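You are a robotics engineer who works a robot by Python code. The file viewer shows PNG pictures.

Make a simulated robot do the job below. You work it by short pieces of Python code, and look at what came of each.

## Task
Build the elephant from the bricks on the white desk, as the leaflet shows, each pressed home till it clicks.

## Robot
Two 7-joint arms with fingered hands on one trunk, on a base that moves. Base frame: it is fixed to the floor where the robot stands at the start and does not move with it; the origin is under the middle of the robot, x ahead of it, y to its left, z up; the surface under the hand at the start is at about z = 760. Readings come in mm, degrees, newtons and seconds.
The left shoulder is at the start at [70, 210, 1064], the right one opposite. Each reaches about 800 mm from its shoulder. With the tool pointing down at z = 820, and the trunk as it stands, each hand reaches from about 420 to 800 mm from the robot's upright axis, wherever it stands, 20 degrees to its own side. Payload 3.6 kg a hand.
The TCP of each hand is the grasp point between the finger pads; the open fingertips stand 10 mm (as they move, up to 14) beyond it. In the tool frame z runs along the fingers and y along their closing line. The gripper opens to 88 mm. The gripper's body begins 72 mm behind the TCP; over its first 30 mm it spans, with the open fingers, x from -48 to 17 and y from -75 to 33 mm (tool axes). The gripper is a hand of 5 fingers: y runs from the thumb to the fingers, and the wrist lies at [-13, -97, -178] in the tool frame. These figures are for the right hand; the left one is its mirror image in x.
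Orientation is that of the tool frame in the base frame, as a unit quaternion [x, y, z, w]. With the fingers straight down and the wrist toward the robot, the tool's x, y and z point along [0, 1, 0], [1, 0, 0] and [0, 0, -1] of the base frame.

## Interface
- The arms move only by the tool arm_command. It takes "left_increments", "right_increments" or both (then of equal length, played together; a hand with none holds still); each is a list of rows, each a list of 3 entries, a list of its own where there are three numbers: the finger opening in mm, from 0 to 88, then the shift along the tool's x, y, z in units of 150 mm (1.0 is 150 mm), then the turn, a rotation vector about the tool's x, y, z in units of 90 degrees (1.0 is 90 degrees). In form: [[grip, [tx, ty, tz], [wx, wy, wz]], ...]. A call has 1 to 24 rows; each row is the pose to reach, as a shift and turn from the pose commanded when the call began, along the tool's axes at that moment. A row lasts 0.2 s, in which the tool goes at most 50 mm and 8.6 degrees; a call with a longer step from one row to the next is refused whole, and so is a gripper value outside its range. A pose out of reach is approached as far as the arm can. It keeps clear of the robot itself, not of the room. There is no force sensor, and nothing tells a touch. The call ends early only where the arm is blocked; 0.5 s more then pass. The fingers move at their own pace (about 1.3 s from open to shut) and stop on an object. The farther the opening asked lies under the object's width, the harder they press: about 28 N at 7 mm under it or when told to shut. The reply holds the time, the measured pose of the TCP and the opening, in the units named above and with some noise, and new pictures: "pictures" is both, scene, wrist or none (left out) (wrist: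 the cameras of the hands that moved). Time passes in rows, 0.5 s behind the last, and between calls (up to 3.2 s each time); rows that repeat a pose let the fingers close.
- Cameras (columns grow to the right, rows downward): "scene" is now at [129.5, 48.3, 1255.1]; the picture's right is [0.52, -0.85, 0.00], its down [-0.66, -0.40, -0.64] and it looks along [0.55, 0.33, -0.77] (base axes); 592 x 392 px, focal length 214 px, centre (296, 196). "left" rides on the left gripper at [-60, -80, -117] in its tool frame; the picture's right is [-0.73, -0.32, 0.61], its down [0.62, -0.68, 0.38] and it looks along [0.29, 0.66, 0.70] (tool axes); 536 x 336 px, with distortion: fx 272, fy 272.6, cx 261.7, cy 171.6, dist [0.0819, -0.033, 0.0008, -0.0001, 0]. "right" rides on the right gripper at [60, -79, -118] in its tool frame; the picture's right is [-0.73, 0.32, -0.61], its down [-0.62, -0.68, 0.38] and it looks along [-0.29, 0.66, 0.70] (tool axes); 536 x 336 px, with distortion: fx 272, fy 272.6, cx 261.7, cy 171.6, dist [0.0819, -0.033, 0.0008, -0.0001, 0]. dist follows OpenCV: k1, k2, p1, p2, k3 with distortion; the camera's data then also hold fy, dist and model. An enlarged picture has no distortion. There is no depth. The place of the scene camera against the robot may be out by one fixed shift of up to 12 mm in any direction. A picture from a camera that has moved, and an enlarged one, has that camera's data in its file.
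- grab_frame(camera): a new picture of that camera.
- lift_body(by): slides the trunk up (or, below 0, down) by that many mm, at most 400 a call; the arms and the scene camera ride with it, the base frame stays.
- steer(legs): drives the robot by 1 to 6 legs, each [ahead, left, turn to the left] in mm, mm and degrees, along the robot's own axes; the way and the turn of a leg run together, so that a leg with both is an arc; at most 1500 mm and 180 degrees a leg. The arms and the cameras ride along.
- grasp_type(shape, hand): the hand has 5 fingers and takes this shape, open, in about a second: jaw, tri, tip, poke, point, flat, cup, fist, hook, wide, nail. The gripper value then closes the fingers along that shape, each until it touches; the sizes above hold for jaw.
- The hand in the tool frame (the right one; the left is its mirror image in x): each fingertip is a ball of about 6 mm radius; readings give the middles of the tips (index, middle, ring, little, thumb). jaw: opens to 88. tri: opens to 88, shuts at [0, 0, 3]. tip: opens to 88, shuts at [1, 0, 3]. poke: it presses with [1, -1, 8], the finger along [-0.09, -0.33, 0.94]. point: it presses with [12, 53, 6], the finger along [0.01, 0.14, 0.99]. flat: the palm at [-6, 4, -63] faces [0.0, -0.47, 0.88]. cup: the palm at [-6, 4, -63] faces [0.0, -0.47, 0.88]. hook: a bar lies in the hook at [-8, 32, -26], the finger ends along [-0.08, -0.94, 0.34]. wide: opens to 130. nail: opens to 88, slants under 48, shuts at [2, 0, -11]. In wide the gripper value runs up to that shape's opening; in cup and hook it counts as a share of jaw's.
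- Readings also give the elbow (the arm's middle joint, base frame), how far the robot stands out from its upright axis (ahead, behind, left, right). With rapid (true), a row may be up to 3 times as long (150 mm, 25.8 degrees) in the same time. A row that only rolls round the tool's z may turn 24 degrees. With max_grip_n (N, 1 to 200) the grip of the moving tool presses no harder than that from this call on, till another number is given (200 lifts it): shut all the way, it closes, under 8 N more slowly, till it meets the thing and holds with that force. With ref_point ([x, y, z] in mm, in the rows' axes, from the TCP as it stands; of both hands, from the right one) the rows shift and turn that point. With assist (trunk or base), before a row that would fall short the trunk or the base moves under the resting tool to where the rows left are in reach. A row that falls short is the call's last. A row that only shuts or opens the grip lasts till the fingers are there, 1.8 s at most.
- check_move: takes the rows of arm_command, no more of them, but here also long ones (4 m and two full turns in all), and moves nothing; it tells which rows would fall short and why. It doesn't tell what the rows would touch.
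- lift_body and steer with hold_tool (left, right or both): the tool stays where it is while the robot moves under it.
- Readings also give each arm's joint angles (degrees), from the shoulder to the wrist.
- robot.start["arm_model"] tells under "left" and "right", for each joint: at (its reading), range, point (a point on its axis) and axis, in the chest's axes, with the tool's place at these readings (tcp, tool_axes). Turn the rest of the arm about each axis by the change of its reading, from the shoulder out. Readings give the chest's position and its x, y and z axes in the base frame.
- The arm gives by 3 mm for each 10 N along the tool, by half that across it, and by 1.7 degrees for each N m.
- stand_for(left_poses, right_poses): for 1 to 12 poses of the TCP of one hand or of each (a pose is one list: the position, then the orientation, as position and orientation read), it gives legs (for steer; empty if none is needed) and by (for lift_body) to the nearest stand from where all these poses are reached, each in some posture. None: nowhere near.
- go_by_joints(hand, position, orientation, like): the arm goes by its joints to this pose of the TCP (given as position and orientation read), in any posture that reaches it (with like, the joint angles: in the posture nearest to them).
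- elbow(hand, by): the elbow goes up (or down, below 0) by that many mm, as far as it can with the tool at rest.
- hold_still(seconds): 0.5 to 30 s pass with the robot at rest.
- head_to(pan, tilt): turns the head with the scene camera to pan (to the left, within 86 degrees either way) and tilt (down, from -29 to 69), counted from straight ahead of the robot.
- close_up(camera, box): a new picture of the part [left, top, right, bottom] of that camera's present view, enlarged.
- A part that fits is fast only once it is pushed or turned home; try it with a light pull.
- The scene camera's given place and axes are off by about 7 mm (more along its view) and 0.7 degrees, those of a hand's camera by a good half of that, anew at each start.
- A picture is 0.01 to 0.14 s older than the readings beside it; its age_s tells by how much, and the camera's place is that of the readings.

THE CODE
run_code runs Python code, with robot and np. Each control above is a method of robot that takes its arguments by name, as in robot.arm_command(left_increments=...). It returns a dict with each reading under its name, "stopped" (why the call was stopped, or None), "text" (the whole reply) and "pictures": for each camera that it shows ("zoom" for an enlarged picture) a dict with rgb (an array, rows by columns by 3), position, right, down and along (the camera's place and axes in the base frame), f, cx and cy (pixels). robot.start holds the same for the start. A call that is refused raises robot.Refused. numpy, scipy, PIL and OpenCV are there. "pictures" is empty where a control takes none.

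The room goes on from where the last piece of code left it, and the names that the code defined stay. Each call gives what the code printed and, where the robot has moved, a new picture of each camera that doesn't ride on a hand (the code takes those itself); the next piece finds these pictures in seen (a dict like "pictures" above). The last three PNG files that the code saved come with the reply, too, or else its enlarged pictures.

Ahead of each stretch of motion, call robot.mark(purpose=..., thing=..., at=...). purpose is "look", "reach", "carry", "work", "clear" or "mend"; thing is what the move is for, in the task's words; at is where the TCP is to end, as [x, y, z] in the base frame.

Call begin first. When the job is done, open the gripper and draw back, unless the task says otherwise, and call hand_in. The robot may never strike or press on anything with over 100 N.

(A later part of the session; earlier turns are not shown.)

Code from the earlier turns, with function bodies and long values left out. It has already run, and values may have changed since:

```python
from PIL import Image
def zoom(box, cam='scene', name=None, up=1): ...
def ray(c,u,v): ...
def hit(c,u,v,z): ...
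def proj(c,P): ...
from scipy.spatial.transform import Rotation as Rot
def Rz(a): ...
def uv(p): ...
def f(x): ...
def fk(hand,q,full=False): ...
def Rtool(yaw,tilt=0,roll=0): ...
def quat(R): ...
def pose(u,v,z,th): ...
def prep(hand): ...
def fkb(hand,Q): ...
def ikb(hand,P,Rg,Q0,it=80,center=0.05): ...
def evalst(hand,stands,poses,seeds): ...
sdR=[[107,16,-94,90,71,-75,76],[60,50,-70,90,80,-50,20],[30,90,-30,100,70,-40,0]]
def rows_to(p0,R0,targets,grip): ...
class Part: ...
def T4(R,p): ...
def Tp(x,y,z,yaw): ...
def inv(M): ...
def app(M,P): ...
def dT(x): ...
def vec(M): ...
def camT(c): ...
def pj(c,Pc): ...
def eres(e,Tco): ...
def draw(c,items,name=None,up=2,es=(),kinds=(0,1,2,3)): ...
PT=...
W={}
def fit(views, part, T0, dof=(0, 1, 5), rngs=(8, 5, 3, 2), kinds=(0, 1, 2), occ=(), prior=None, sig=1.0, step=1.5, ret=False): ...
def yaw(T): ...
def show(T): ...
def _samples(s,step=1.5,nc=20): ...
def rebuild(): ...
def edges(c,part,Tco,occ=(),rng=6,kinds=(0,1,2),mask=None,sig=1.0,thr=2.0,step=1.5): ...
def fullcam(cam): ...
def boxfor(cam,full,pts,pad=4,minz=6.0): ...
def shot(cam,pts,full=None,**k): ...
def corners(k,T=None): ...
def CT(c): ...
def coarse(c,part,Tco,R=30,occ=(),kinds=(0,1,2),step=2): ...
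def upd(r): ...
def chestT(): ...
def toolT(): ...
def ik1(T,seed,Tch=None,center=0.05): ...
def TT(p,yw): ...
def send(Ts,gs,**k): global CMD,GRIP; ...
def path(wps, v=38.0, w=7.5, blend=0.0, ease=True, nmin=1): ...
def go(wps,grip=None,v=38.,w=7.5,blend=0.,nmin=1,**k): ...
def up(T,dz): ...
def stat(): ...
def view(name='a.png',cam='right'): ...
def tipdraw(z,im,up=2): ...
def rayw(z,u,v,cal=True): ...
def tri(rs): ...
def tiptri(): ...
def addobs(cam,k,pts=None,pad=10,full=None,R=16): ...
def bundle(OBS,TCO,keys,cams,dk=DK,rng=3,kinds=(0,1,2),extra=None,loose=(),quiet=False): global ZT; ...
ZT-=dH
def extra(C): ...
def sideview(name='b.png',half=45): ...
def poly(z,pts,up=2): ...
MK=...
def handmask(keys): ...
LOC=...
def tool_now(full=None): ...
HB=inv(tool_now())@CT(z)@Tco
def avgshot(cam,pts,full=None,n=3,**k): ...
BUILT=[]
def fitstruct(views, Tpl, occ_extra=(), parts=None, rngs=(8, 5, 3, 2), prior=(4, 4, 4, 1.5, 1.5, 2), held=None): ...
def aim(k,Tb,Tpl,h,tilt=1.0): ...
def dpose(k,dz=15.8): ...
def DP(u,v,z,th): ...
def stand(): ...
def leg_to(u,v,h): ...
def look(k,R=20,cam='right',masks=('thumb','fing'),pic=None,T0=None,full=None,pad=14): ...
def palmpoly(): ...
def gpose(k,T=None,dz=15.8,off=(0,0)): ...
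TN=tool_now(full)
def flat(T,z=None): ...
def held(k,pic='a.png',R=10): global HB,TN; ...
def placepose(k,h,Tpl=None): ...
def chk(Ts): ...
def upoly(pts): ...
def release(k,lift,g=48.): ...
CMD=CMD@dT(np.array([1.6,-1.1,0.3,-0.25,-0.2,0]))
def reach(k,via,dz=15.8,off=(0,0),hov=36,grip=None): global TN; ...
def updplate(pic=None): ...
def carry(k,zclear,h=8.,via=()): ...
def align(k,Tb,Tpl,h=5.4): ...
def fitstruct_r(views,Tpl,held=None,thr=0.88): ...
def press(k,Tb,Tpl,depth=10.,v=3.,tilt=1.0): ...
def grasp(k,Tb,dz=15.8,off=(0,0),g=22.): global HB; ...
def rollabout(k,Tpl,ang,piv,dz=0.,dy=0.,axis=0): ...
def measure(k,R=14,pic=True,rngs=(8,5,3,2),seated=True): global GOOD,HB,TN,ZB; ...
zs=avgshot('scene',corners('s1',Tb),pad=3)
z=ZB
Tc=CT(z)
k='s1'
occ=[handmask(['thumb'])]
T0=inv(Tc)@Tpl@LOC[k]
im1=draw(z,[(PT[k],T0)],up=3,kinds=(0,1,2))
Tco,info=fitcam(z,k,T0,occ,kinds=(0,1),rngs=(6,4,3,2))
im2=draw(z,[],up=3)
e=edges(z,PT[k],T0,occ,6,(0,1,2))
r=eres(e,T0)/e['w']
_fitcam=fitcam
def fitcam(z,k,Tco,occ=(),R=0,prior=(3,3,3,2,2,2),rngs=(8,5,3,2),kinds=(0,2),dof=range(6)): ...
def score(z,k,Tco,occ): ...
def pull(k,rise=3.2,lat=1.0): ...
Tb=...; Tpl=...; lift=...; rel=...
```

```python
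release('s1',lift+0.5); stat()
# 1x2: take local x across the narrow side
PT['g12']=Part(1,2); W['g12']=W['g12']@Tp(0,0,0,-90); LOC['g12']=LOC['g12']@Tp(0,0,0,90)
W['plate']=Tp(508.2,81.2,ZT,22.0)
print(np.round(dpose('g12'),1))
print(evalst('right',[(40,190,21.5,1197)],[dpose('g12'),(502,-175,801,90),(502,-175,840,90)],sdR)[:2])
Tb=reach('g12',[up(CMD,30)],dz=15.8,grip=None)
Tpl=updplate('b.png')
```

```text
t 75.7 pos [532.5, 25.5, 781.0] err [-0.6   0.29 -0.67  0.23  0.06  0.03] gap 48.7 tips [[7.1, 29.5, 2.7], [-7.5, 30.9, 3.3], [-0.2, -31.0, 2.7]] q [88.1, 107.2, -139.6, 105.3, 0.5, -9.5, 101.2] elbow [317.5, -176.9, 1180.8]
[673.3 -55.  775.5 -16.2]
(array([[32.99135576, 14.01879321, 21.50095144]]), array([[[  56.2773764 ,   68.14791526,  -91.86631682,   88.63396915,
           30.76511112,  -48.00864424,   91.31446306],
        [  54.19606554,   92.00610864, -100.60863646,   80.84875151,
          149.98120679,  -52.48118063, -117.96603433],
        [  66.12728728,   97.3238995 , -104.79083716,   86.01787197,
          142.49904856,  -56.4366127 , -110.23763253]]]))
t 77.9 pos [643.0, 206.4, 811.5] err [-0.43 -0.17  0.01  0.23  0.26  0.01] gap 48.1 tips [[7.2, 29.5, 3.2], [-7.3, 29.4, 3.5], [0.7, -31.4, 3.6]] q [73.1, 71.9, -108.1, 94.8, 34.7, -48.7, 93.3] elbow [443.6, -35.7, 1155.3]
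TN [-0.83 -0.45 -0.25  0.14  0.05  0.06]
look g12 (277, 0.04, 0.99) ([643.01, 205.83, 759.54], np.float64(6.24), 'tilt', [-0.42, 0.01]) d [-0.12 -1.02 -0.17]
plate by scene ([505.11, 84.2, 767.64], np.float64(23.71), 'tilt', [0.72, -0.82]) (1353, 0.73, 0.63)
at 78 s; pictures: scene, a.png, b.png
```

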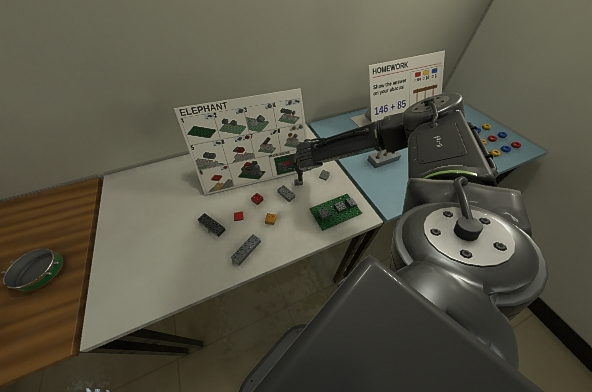

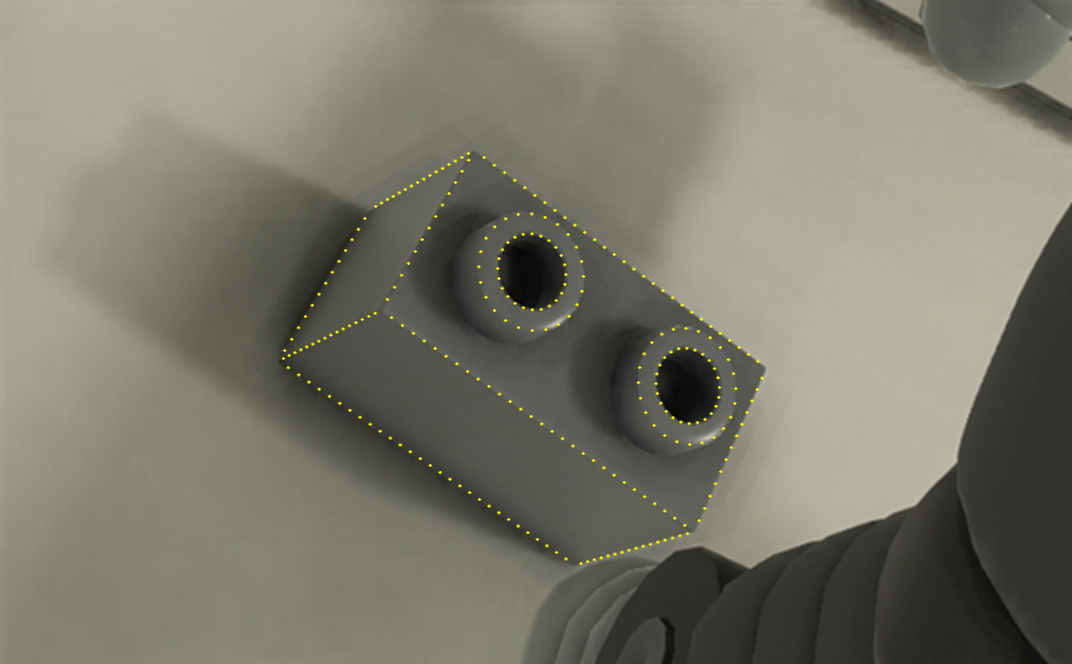

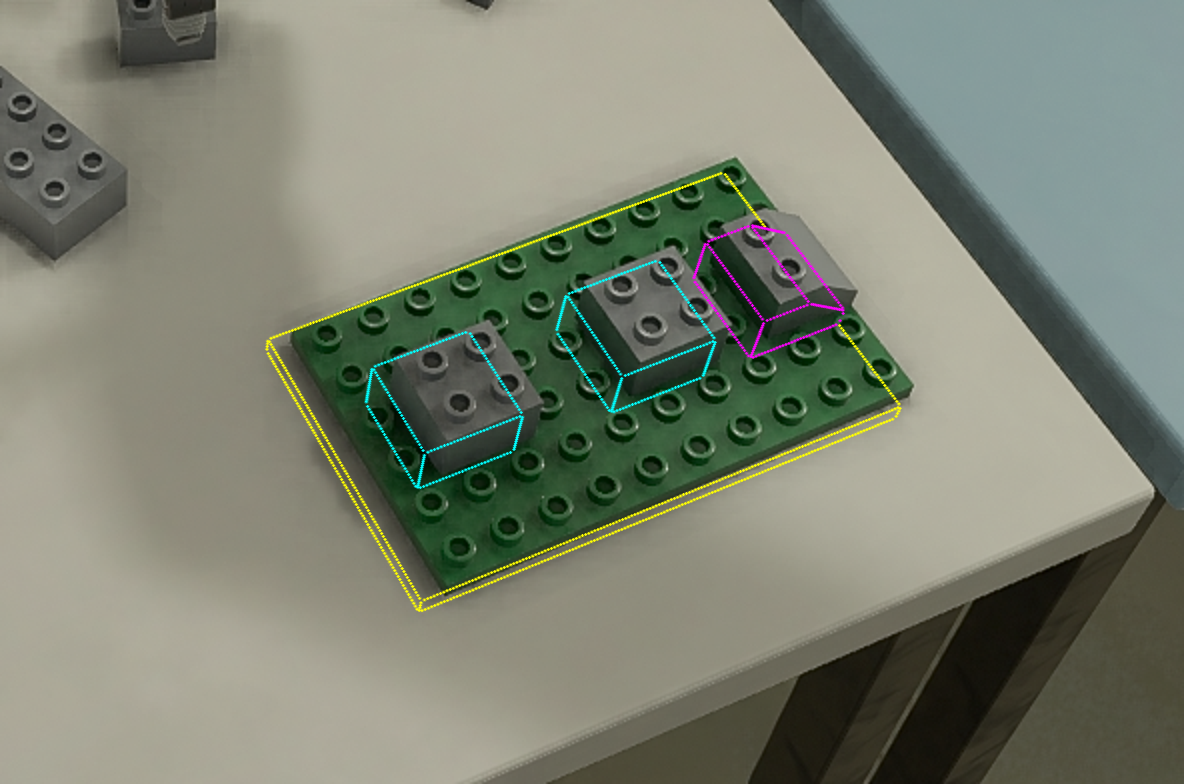

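```python
def updplate(pic=None,refs=(),quiet=False):
    z=avgshot('scene',corners('plate'),n=3,pad=8); Tc=CT(z)
    Tco,b=coarse(z,PT['plate'],inv(Tc)@W['plate'],R=24,kinds=(0,2),occ=[(PT[j],inv(Tc)@W['plate']@LOC[j]) for j in BUILT])
    Tpl,inf=fitstruct([(z,Tc,[])],Tc@Tco,rngs=(5,3,2,2),prior=(8,8,8,1,1,2)); print('plate by scene',b[1:],show(Tpl),inf)
    if pic: draw(z,[(PT['plate'],inv(Tc)@Tpl)]+[(PT[j],inv(Tc)@Tpl@LOC[j]) for j in BUILT],pic,kinds=(0,1))
    return Tpl
Tpl=updplate('b.png')
for k in ('org','g24','s2','g26'): look(k,cam='scene',pad=4,R=24)
```

```text
plate by scene (8, -8) ([515.4, 76.09, 759.94], np.float64(24.49), 'tilt', [0.06, -0.02]) (1719, 0.21, 0.99)
look org (339, 0.04, 0.99) ([480.29, 301.52, 759.59], np.float64(78.46), 'tilt', [0.16, -0.12]) d [ 1.48 -2.67 -0.12]
look g24 (462, 0.09, 0.99) ([590.85, 250.64, 758.91], np.float64(133.71), 'tilt', [0.01, -0.24]) d [ 2.12 -2.69 -0.8 ]
look s2 (299, 0.01, 0.98) ([680.51, 100.89, 760.37], np.float64(-120.89), 'tilt', [0.03, 0.03]) d [ 0.65 -2.6   0.67]
look g26 (582, 0.07, 1.0) ([372.82, 369.28, 760.36], np.float64(53.1), 'tilt', [0.1, -0.48]) d [ 1.14 -2.8   0.65]
at 78 s; pictures: b.png
```

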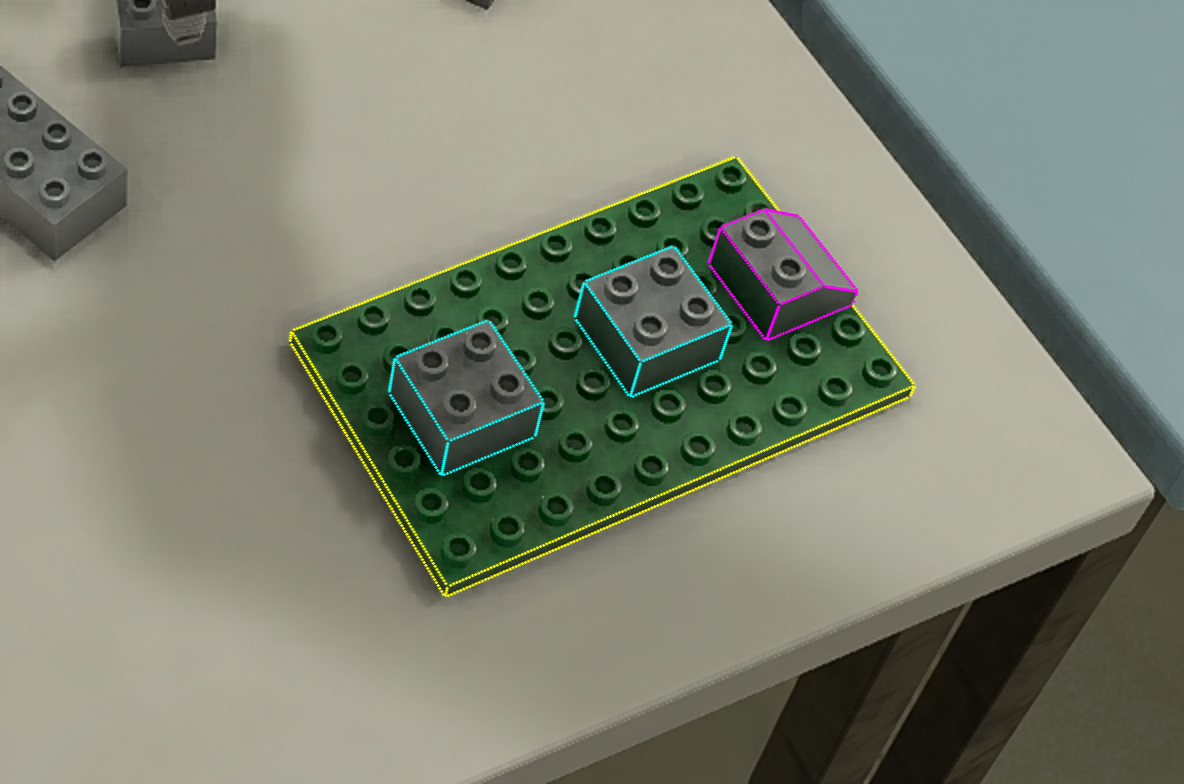

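```python
SOFF=np.array([1.3,-2.7,0])
def setplate(Tpl): W['plate']=Tp(Tpl[0,3]-SOFF[0],Tpl[1,3]-SOFF[1],ZT,yaw(Tpl))
setplate(Tpl)
GRIP=34.
G=grasp('g12',Tb,dz=15.8,g=7.)
held('g12')
view('b.png')
```

```text
t 80.5 pos [643.8, 206.1, 774.7] err [-0.64  0.37  0.39  0.15  0.17 -0.08] gap 10.7 tips [[7.7, 12.5, 2.6], [-8.4, 9.5, 2.4], [2.0, -9.6, 0.9]] q [68.1, 68.3, -108.2, 89.6, 30.8, -45.1, 97.9] elbow [443.6, -19.2, 1136.3]
held (206, 0.07, 0.94) [ 2.47 -0.49 14.12] rot [ 1.4  -0.96  0.  ]
at 81 s; pictures: scene, a.png, b.png
```

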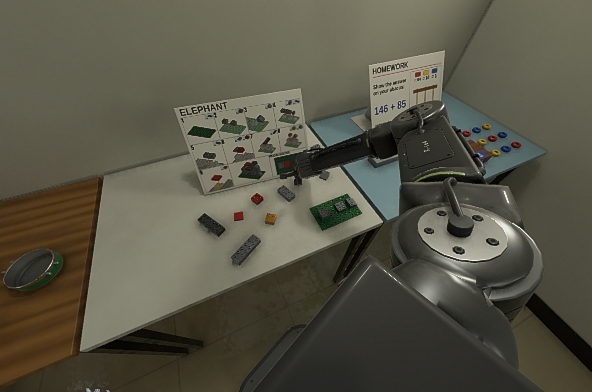

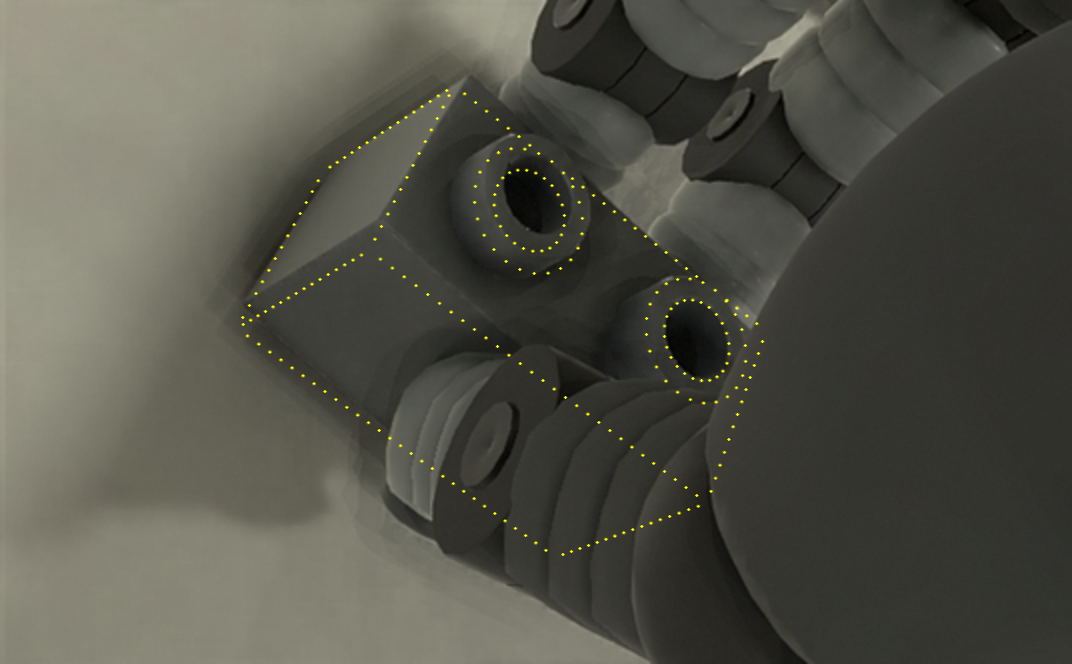

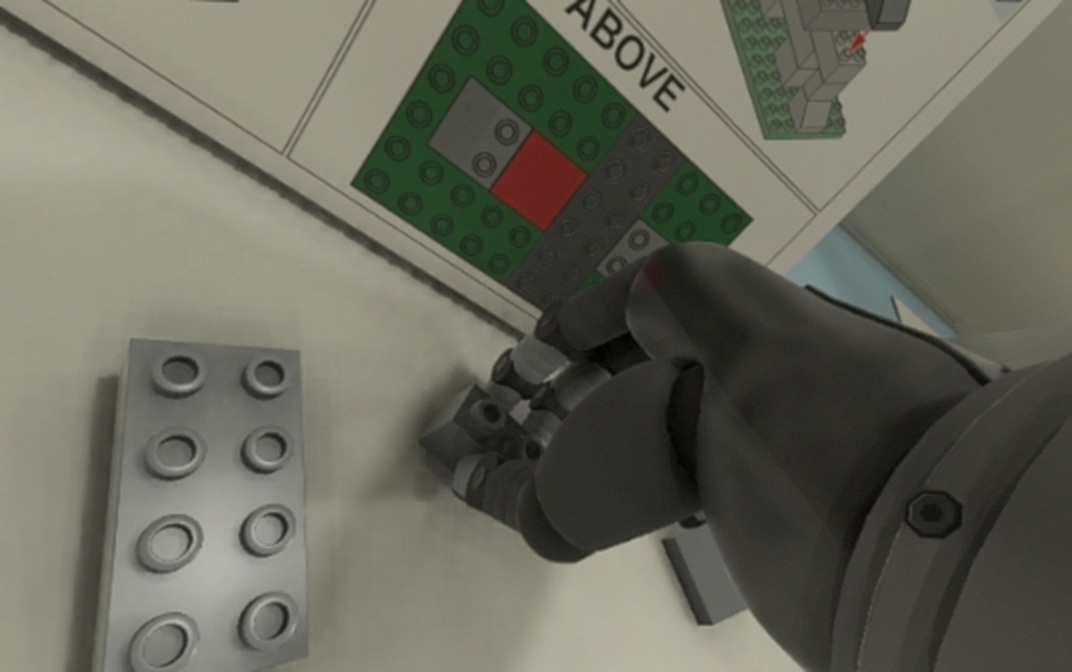

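```python
MK['thumb32']=MK['thumb'].copy(); MK['fing32']=MK['fing'].copy()
MK['thumb16']=upoly([(448,490),(450,462),(475,450),(495,450),(505,456),(533,458),(548,425),(585,385),(640,358),(622,330),(622,285),(640,250),(690,235),(810,280),(1072,360),(1200,400),(1200,750),(830,750),(770,672),(712,585),(697,535),(680,530),(590,560),(560,567),(520,550),(500,527),(465,512)])
MK['fing16']=upoly([(478,385),(492,350),(530,318),(550,295),(640,245),(660,370),(560,450),(525,440)])
MK['thumb']=MK['thumb16']; MK['fing']=MK['fing16']
rng_=np.random.default_rng(0)
def multifit(z,k,T0,occ,n=12,sd=(1,1,1,2.5,2.5,4),R=16):
    res=[]
    for i in range(n):
        x=rng_.normal(size=6)*sd*(i>0); c0=T4(np.eye(3),[0,0,PT[k].H*0.7])
        Ti=T0@c0@dT(x)@inv(c0)
        Tco,info=fitcam(z,k,Ti,occ,R=R,prior=(4,4,4,8,8,8),rngs=(10,8,6,4,3,2)); res.append((score(z,k,Tco,occ),Tco,info))
    res.sort(key=lambda x:-x[0]); print('multi',[round(r[0]) for r in res]); return res[0][1],res[0][2]
def held(k,pic='a.png',n=6,T0=None):
    global HB,TN
    full=fullcam('right'); TN=tool_now(full)
    z=avgshot('right',corners(k,TN@HB),full,pad=12,n=4); Tc=CT(z)
    Tco,info=multifit(z,k,inv(Tc)@TN@(HB if T0 is None else T0),[handmask(['thumb'])],n=n); HB=inv(TN)@Tc@Tco
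    Rn=np.round(HB[:3,:3]); print('held',info,np.round(HB[:3,3],2),'rot',np.round(np.degrees(Rot.from_matrix(HB[:3,:3]@Rn.T).as_rotvec()),2))
    if pic: draw(z,[(PT[k],Tco)],pic)
held('g12',n=14,T0=inv(G)@W['g12'])
```

```text
multi [60, 60, 60, 60, 60, 60, 60, 60, 60, 60, 60, 29, 18, 15]
held (230, 0.05, 0.99) [ 2.41 -0.19 14.53] rot [ 3.41 -0.78  5.15]
at 81 s; pictures: a.png
```

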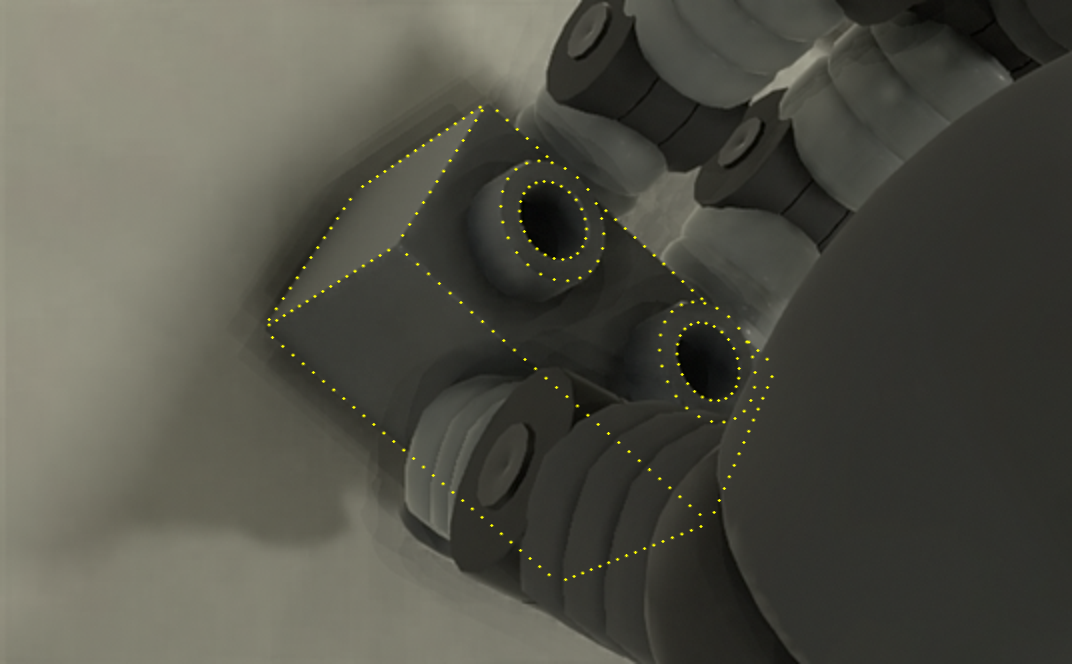

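```python
def measure(k,R=14,pic=True,rngs=(8,5,3,2),n=3):
    global HB,TN,GOOD,ZB
    full=fullcam('right'); TN=tool_now(full)
    z=avgshot('right',corners(k,TN@HB),full,pad=12,n=4); Tc=CT(z); ZB=z
    mk=[handmask(['thumb','fing'])]
    z2=avgshot('right',corners('plate'),full,n=2); z3=avgshot('right',app(W['plate']@LOC[k],np.array([[40,45,0],[-40,45,0],[-40,-30,-10],[30,-20,20]])),full,n=2)
    Tpl,info2=fitstruct_r([(z2,Tc,mk),(z3,Tc,mk)],W['plate'],held=(k,TN@HB))
    occ=[handmask(['thumb'])]+[(PT[j],inv(Tc)@Tpl@(np.eye(4) if j=='plate' else LOC[j])) for j in ['plate']+BUILT]
    T0=inv(Tc)@TN@HB; inits=[(T0,R)]; c0=T4(np.eye(3),[0,0,PT[k].H*0.7])
    inits+=[(T0@c0@dT(rng_.normal(size=6)*[.7,.7,.7,2.5,2.5,2.5])@inv(c0),14) for i in range(n)]
    if np.linalg.norm(vec(inv(Tpl@LOC[k])@TN@HB)[:3])<7:
        inits+=[(inv(Tc)@Tpl@LOC[k],0),(inv(Tc)@Tpl@LOC[k]@Tp(0,0,2,0),6)]
    res=[]
    for T0,RR in inits:
        Tco,info=fitcam(z,k,T0,occ,R=RR,prior=(3,3,3,5,5,5),rngs=(10,8,6,4,3,2) if RR>10 else rngs); res.append((score(z,k,Tco,occ),Tco,info))
    res.sort(key=lambda x:-x[0]); sc,Tco,info=res[0]
    Tco,info=fitcam(z,k,Tco,occ,prior=(3,3,3,5,5,5),rngs=(3,2))
    Tb=Tc@Tco; HB=inv(TN)@Tb
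    rel=vec(inv(Tpl@LOC[k])@Tb)
    GOOD=info[2]>0.88 and info2[2]>0.86
    print('brick',info,[round(x[0]) for x in res],'plate',info2,show(Tpl),'' if GOOD else 'BAD FIT')
    cz=app(inv(Tpl@LOC[k])@Tb,PT[k].V[PT[k].V[:,2]==0])[:,2]
    print('REL',np.round(rel,2),'corner z',np.round(cz,2),'inhand',np.round(HB[:3,3],2))
    draw(z,[(PT[k],Tco)],'a.png') if pic else None
    draw(z3,[(PT['plate'],inv(Tc)@Tpl)]+[(PT[j],inv(Tc)@Tpl@LOC[j]) for j in BUILT]+[(PT[k],Tco)],'b.png')
    return Tb,Tpl,rel
Tb,Tpl,rel=carry('g12',55,h=10)
```

```text
t 85.1 pos [540.1, 28.0, 809.5] err [ 0.05 -0.56  0.27 -0.19  0.07  0.07] gap 12.3 tips [[5.8, 12.2, 3.6], [-8.9, 10.1, 2.1], [-0.1, -10.1, 1.1]] q [73.6, 89.6, -118.7, 73.8, 151.6, -63.3, -124.7] elbow [392.1, -112.9, 1173.4]
brick (223, 0.0, 0.96) [50, 50, 50, 50] plate (1528, 0.32, 0.94) ([513.19, 79.57, 760.21], np.float64(24.55), 'tilt', [-0.08, -0.14]) 
REL [-1.78 -0.99  9.84  1.55 -0.55  4.09] corner z [ 9.34 10.18  9.51 10.34] inhand [ 0.76 -1.04 14.44]
TN [ 1.23 -0.02 -0.22 -0.38  0.06 -0.06]
at 85 s; pictures: scene, a.png, b.png
```

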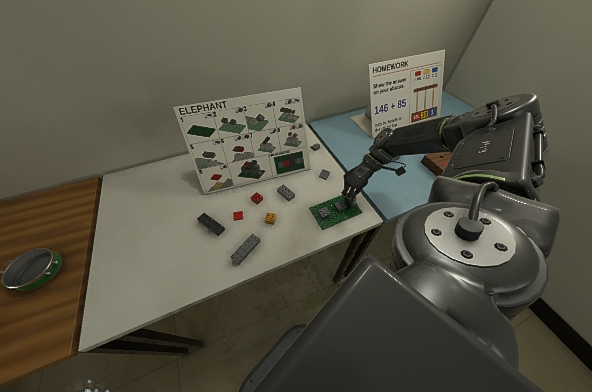

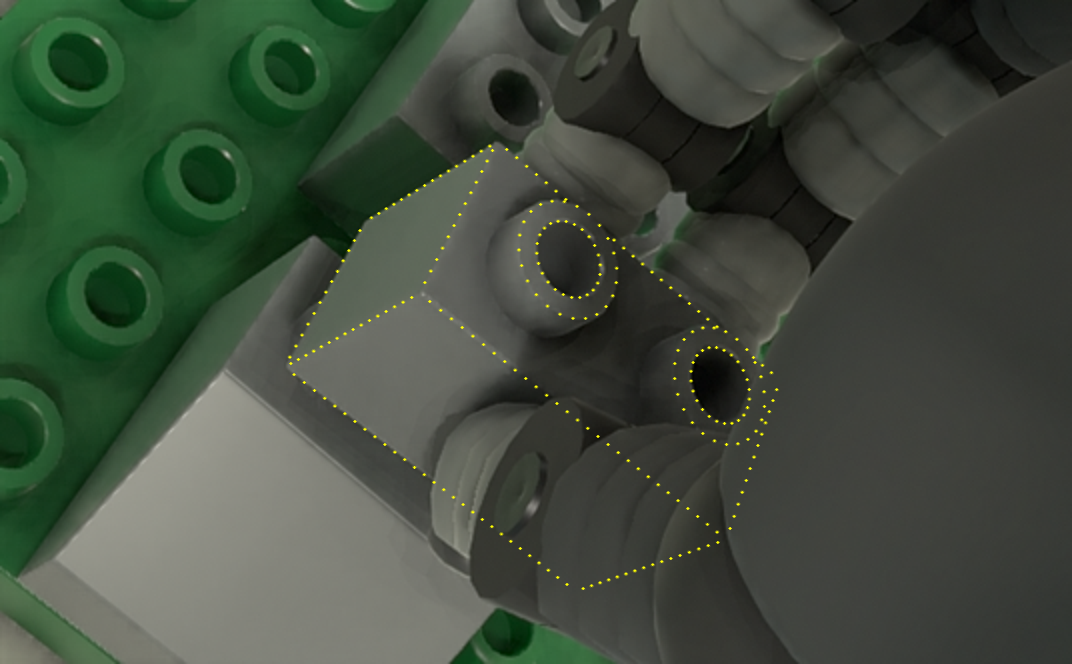

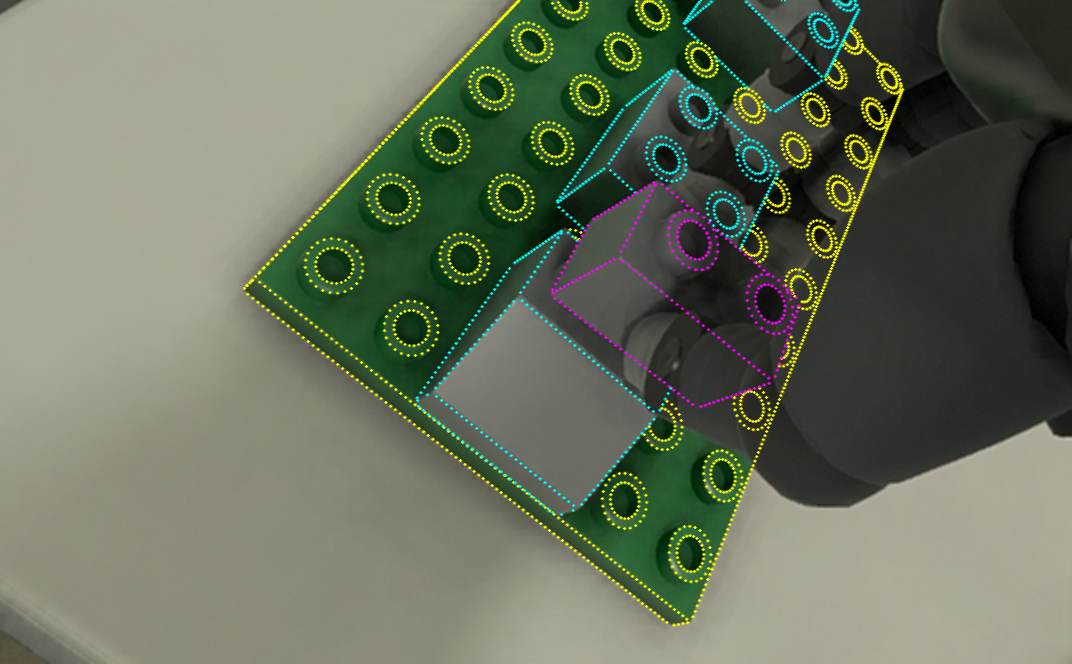

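```python
Tb,Tpl,rel=align('g12',Tb,Tpl)
def scenecheck(k,Tb,Tpl,pic='c.png'):
    z=avgshot('scene',corners('plate'),n=3,pad=8); Tc=CT(z)
    Wp=T4(np.eye(3),SOFF)@W['plate']
    Tco,b=coarse(z,PT['plate'],inv(Tc)@Wp,R=14,kinds=(0,2),occ=[(PT[j],inv(Tc)@Wp@LOC[j]) for j in BUILT])
    Ts,inf=fitstruct([(z,Tc,[])],Tc@Tco,rngs=(5,3,2,2),prior=(8,8,8,1,1,2),held=(k,Wp@inv(Tpl)@Tb)); print('scene',show(Ts),inf)
    Tk=inv(Tc)@Ts@inv(Tpl)@Tb
    im=draw(z,[(PT[k],Tk)],up=5,kinds=(0,1,2)); im0=draw(z,[],up=5); c=(pj(z,Tk[None,:3,3])[0]*5).astype(int)
    sl=(slice(max(0,c[1]-380),c[1]+280),slice(max(0,c[0]-350),c[0]+350))
    Image.fromarray(np.hstack([im[sl],im0[sl]])).save(pic)
scenecheck('g12',Tb,Tpl)
```

```text
brick (222, 0.0, 0.96) [50, 50, 50, 50, 50, 12] plate (1533, 0.31, 0.95) ([515.04, 79.01, 760.47], np.float64(24.48), 'tilt', [-0.08, -0.12]) 
REL [-0.42 -0.28  5.34  1.13 -0.2   6.13] corner z [5.   5.61 5.07 5.68] inhand [ 0.87 -1.47 14.76]
TN [-0.47 -1.3  -0.82 -0.46 -0.12 -0.19]
scene ([515.63, 76.05, 759.49], np.float64(24.43), 'tilt', [0.06, 0.0]) (1578, 0.17, 0.98)
at 86 s; pictures: scene, b.png, c.png
```

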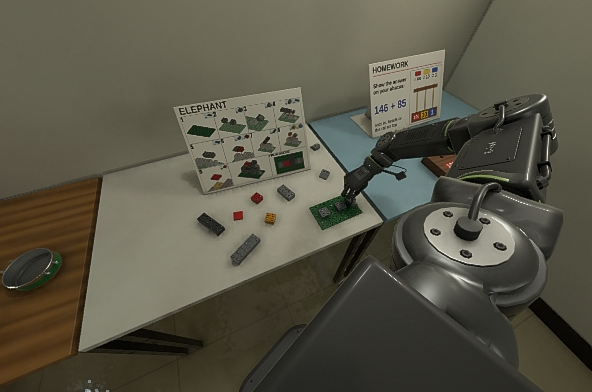

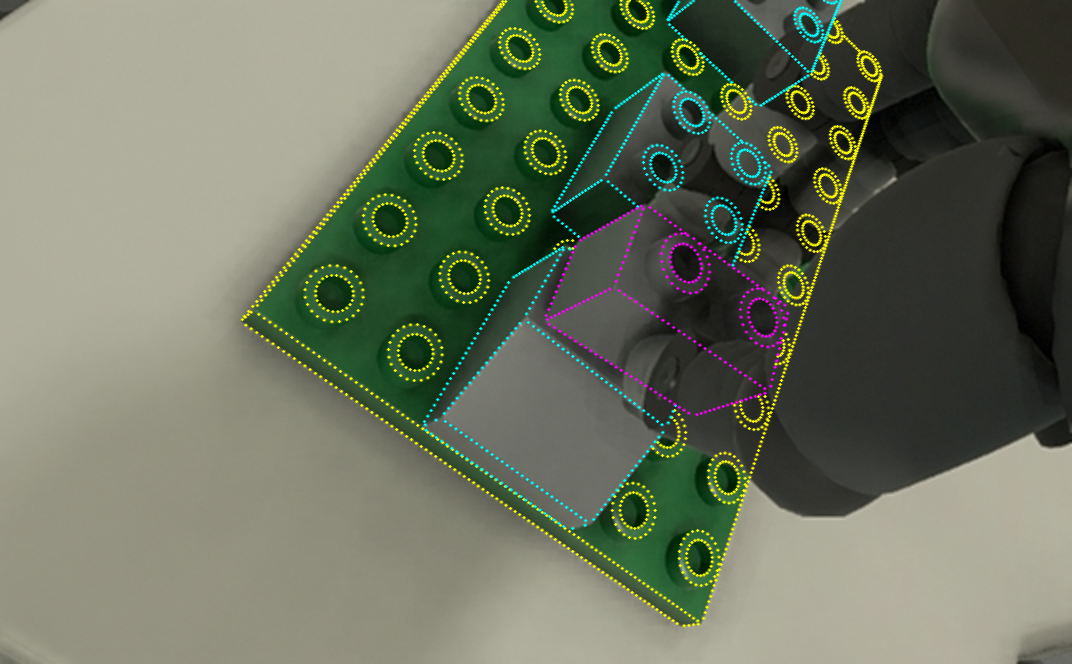

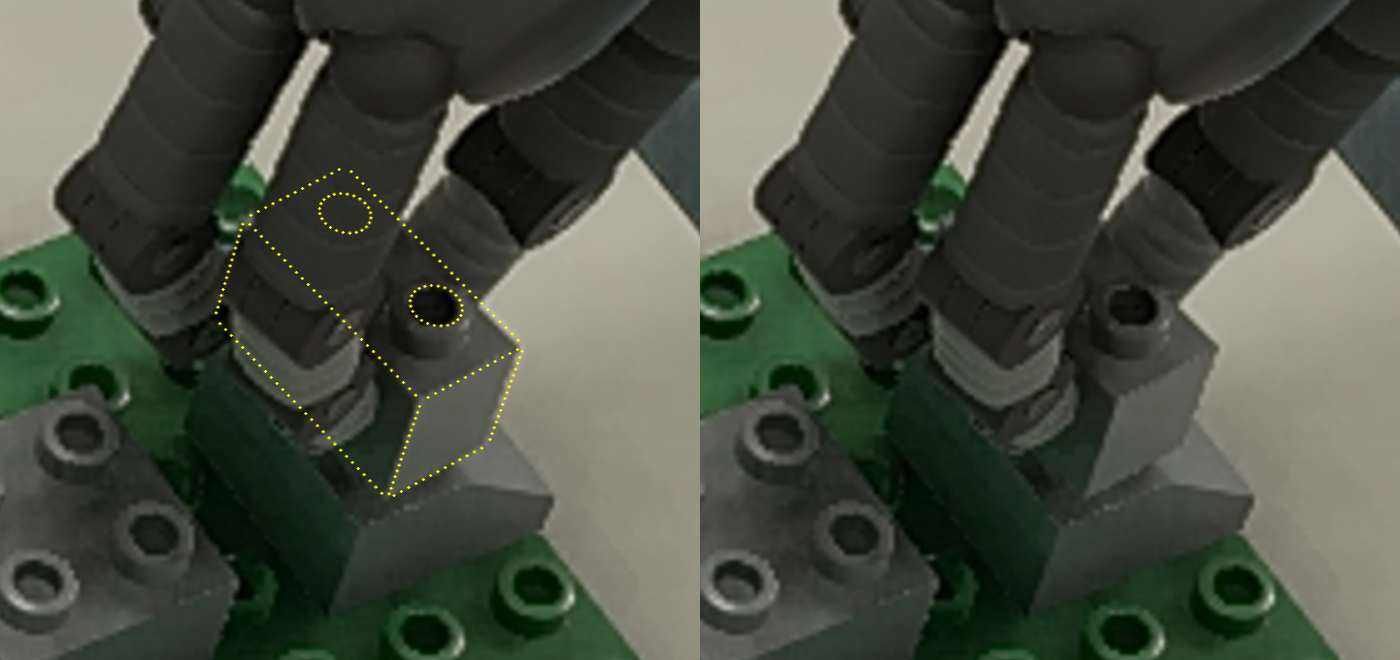

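```python
def inh():
    Rn=np.round(HB[:3,:3]); return np.round(np.degrees(Rot.from_matrix(HB[:3,:3]@Rn.T).as_rotvec()),2)
stat(); print(inh())
r=upd(robot.hold_still(seconds=0.8)); stat()
Tb,Tpl,rel=measure('g12'); print(inh())
```

```text
t 86.4 pos [537.7, 28.1, 806.3] err [ 0.81 -1.18 -0.96 -0.26 -0.05 -0.18] gap 11.0 tips [[8.0, 10.3, 3.5], [-7.6, 11.0, 3.5], [-0.7, -11.1, 2.5]] q [73.0, 91.5, -118.9, 76.9, 153.0, -58.1, -124.1] elbow [384.7, -122.6, 1174.7]
[ 2.94  2.15 -4.8 ]
t 87.2 pos [537.8, 28.2, 806.2] err [ 0.68 -1.14 -0.86 -0.26 -0.05 -0.18] gap 12.0 tips [[8.4, 11.1, 4.0], [-8.3, 11.2, 1.9], [-0.7, -11.1, 2.5]] q [73.0, 91.5, -118.9, 76.9, 153.1, -58.1, -124.1] elbow [384.7, -122.6, 1174.7]
brick (224, 0.0, 0.97) [50, 50, 50, 50, 50, 14] plate (1532, 0.32, 0.95) ([515.0, 79.01, 760.58], np.float64(24.48), 'tilt', [-0.07, -0.13]) 
REL [ 0.04 -0.16  5.12  0.45 -0.76  5.51] corner z [4.91 5.13 5.12 5.34] inhand [ 1.1  -1.1  14.82]
[ 2.38  1.46 -4.19]
at 87 s; pictures: scene, a.png, b.png
```

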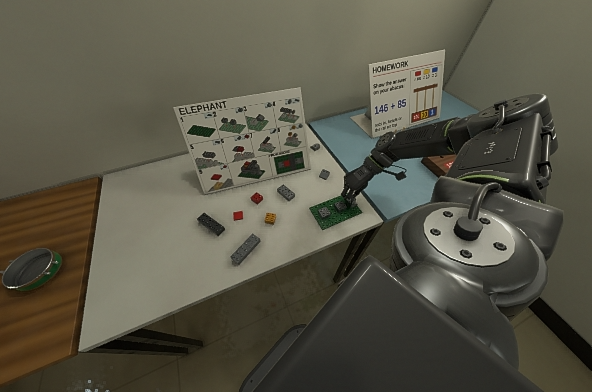

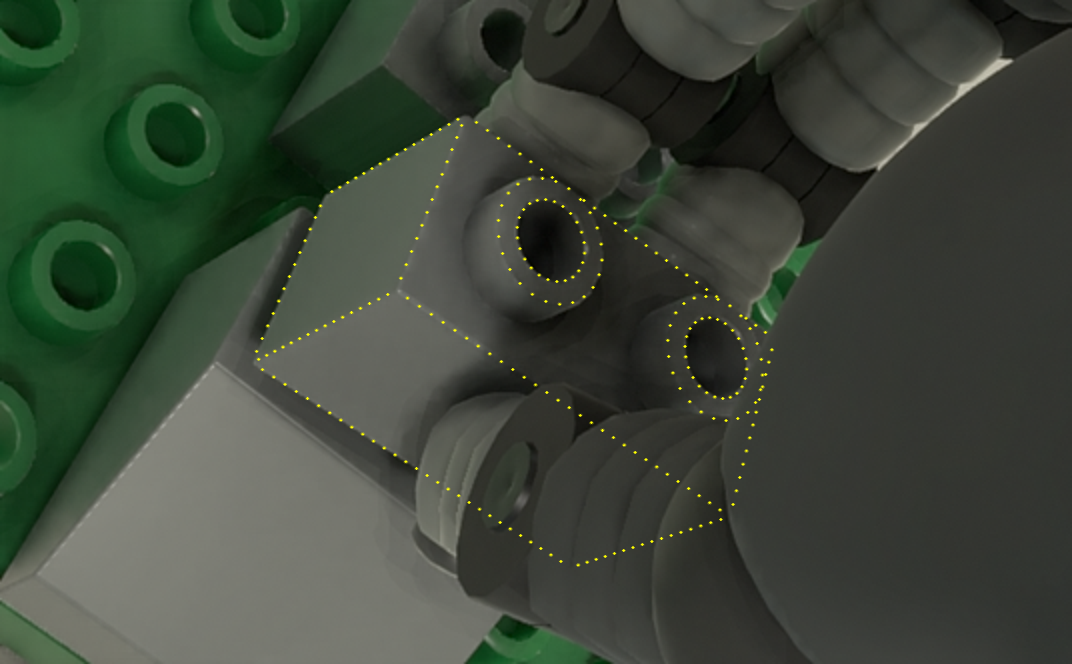

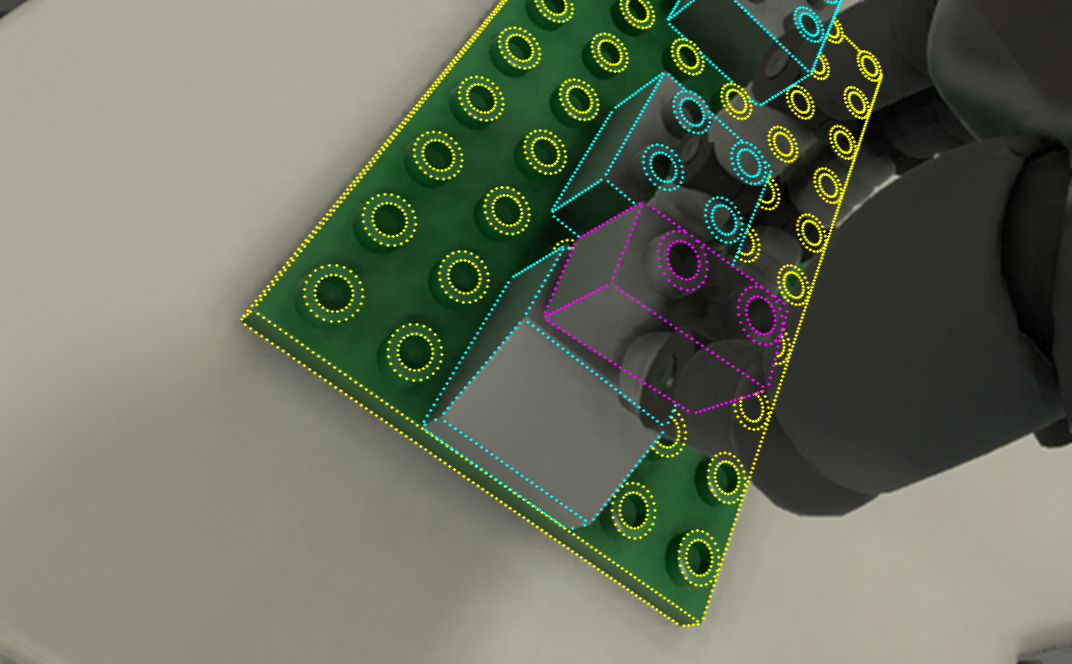

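```python
go([aim('g12',Tb,Tpl,4.7)],v=4,w=3)
Tb,Tpl,rel=measure('g12',R=4,pic=False); print(inh())
if GOOD and np.abs(rel[:2]).max()<1.0 and abs(rel[5])<2.5:
    Tb,Tpl,rel=press('g12',Tb,Tpl,depth=8); print(inh())
```

```text
brick (220, 0.0, 0.97) [50, 50, 50, 50, 24, 21] plate (1593, 0.31, 0.96) ([514.73, 79.22, 759.78], np.float64(24.44), 'tilt', [-0.11, -0.16]) 
REL [-0.53  0.12  5.55 -0.36  0.27 -3.54] corner z [5.69 5.48 5.62 5.42] inhand [ 1.14 -1.31 14.32]
[ 2.61  0.81 -0.81]
at 89 s; pictures: scene, b.png
```

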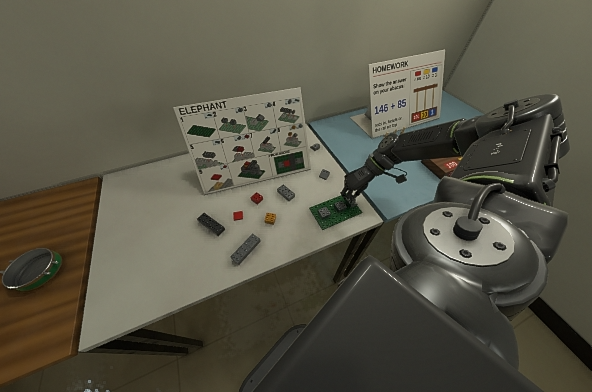

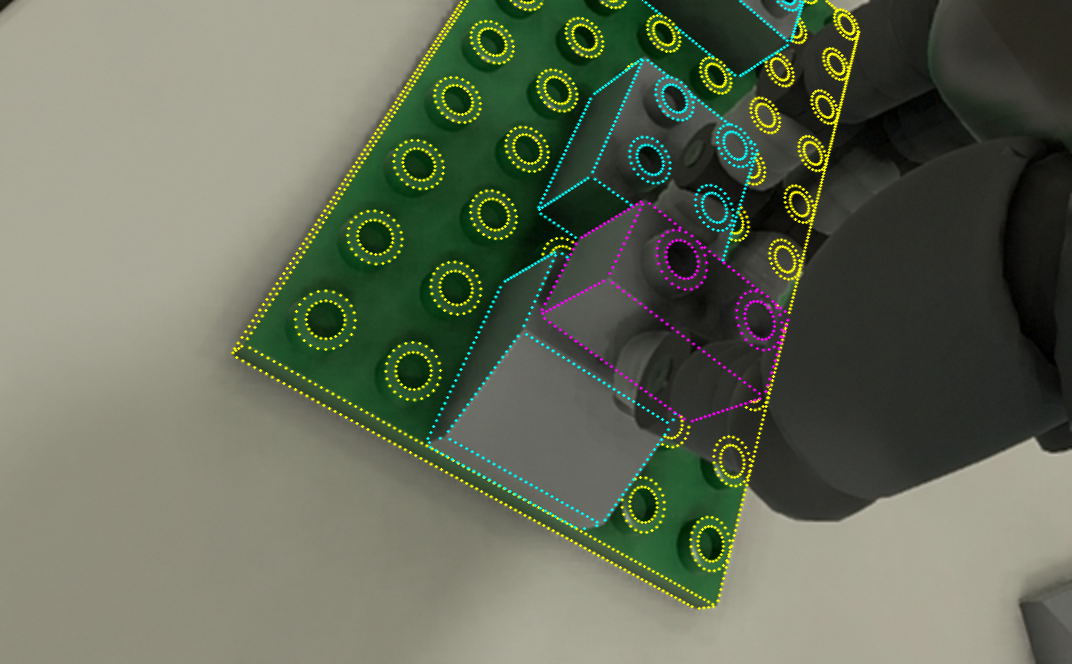

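```python
Tb,Tpl,rel=press('g12',Tb@Tp(0,0,0,0.8),Tpl,depth=8); print(inh())
scenecheck('g12',Tb,Tpl)
```

```text
t 90.4 pos [538.0, 29.7, 798.5] err [-0.26 -0.24 -7.09 -0.13 -0.22 -0.02] gap 12.4 tips [[9.0, 11.7, 2.9], [-8.1, 10.0, 1.7], [0.1, -11.4, 1.2]] q [71.6, 91.1, -119.3, 77.1, 155.4, -54.9, -123.8] elbow [387.3, -120.0, 1174.6]
brick (222, 0.01, 0.95) [48, 48, 48, 48, 48, 48] plate (1481, 0.31, 0.96) ([514.1, 79.66, 759.25], np.float64(24.47), 'tilt', [-0.08, -0.17]) 
REL [ 0.03  0.23  0.41  0.32  1.66 -0.41] corner z [0.55 0.72 0.11 0.28] inhand [ 1.03 -1.5  12.88]
defl [ 0.31 -0.05 -6.7  -0.34 -0.16  0.21]
[ 4.19  1.31 -1.45]
scene ([515.54, 76.67, 759.58], np.float64(24.51), 'tilt', [0.05, 0.0]) (1558, 0.16, 0.99)
at 90 s; pictures: scene, a.png, b.png, c.png
```

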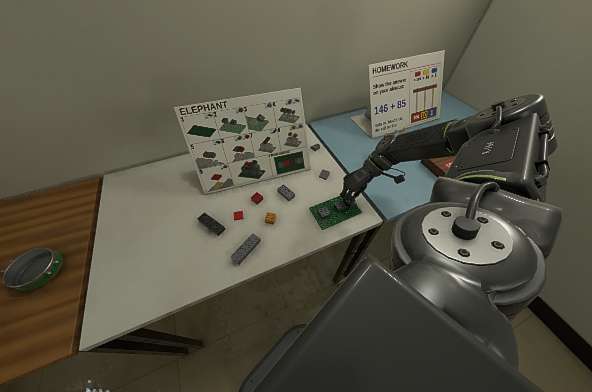

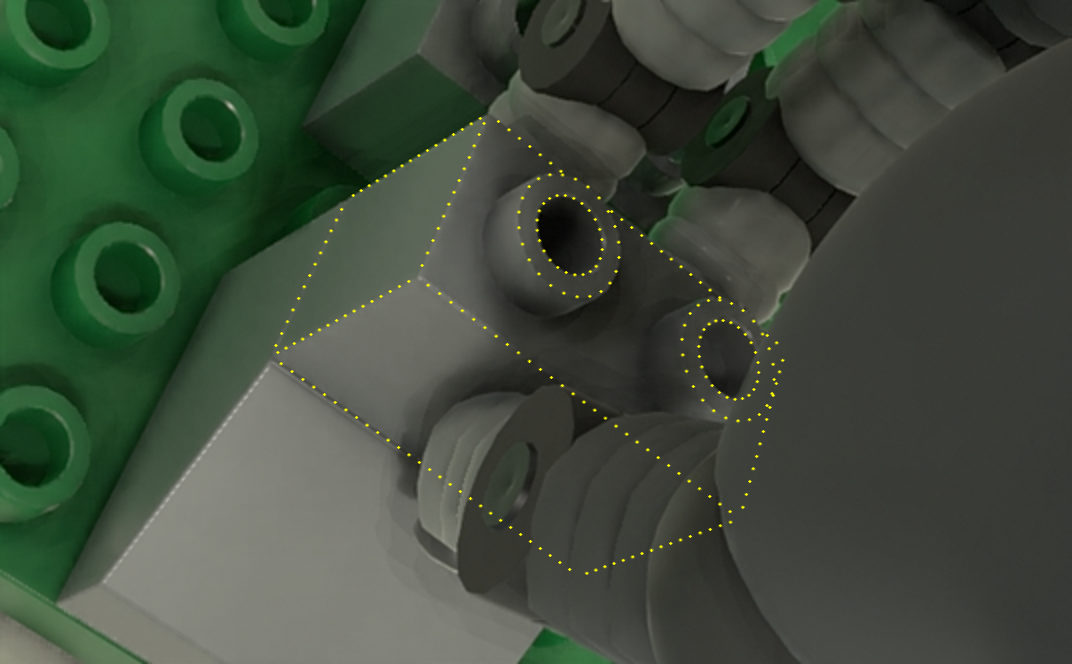

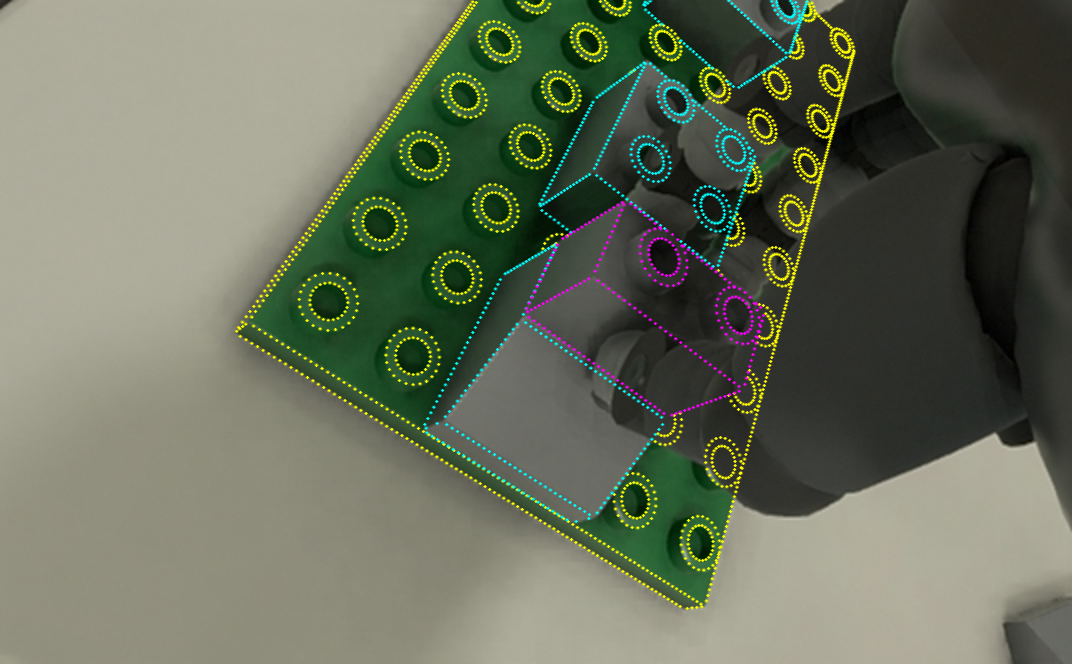

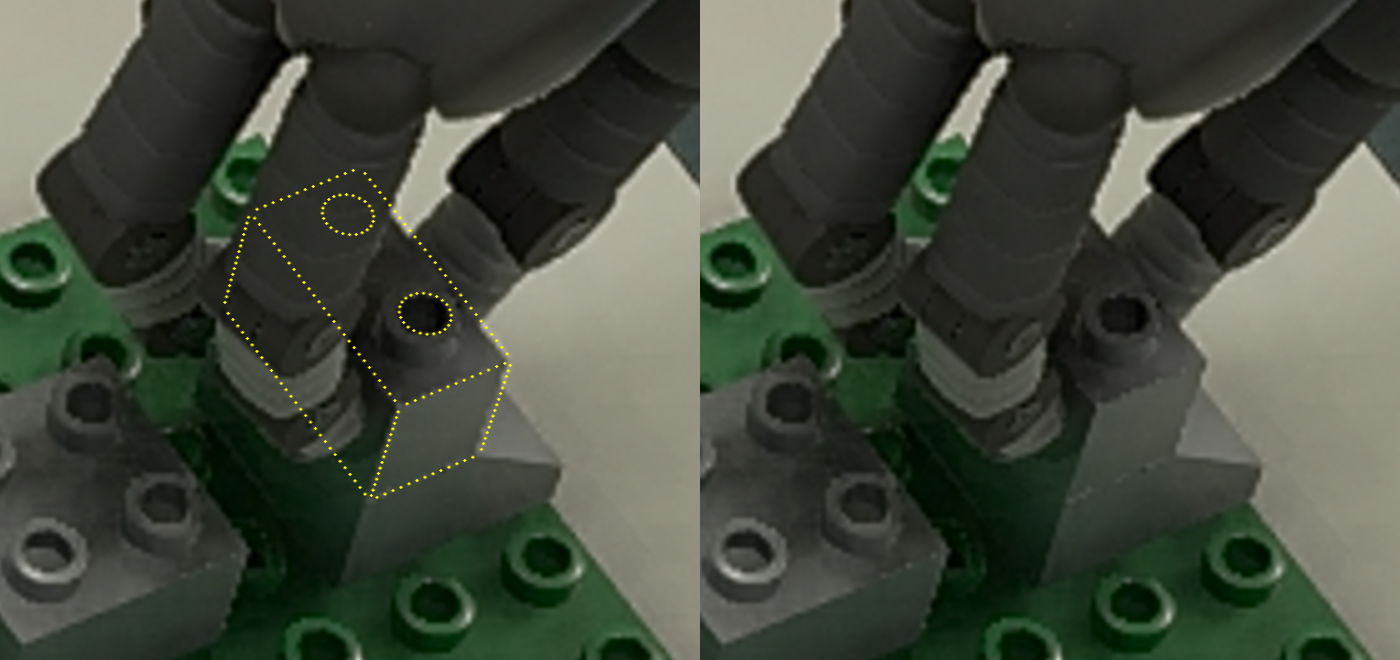

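```python
def raw(z,name,P,half=90,up=6,gam=0.6,size=None):
    c=pj(z,app(inv(CT(z)),np.atleast_2d(P)))[0]; im=Image.fromarray((255*(z['rgb']/255.)**gam).astype(np.uint8))
    b=(int(c[0]-half*1.4),int(c[1]-half),int(c[0]+half*1.4),int(c[1]+half)); im=im.crop(b).resize((int(half*2.8*up),int(half*2*up)),Image.BICUBIC)
    if name: im.save(name)
    return im
z=avgshot('right',corners('g12',Tb),n=8,pad=6); raw(z,'a.png',app(Tb,[0,15,0]),half=80)
```

```text
at 90 s; pictures: a.png
```

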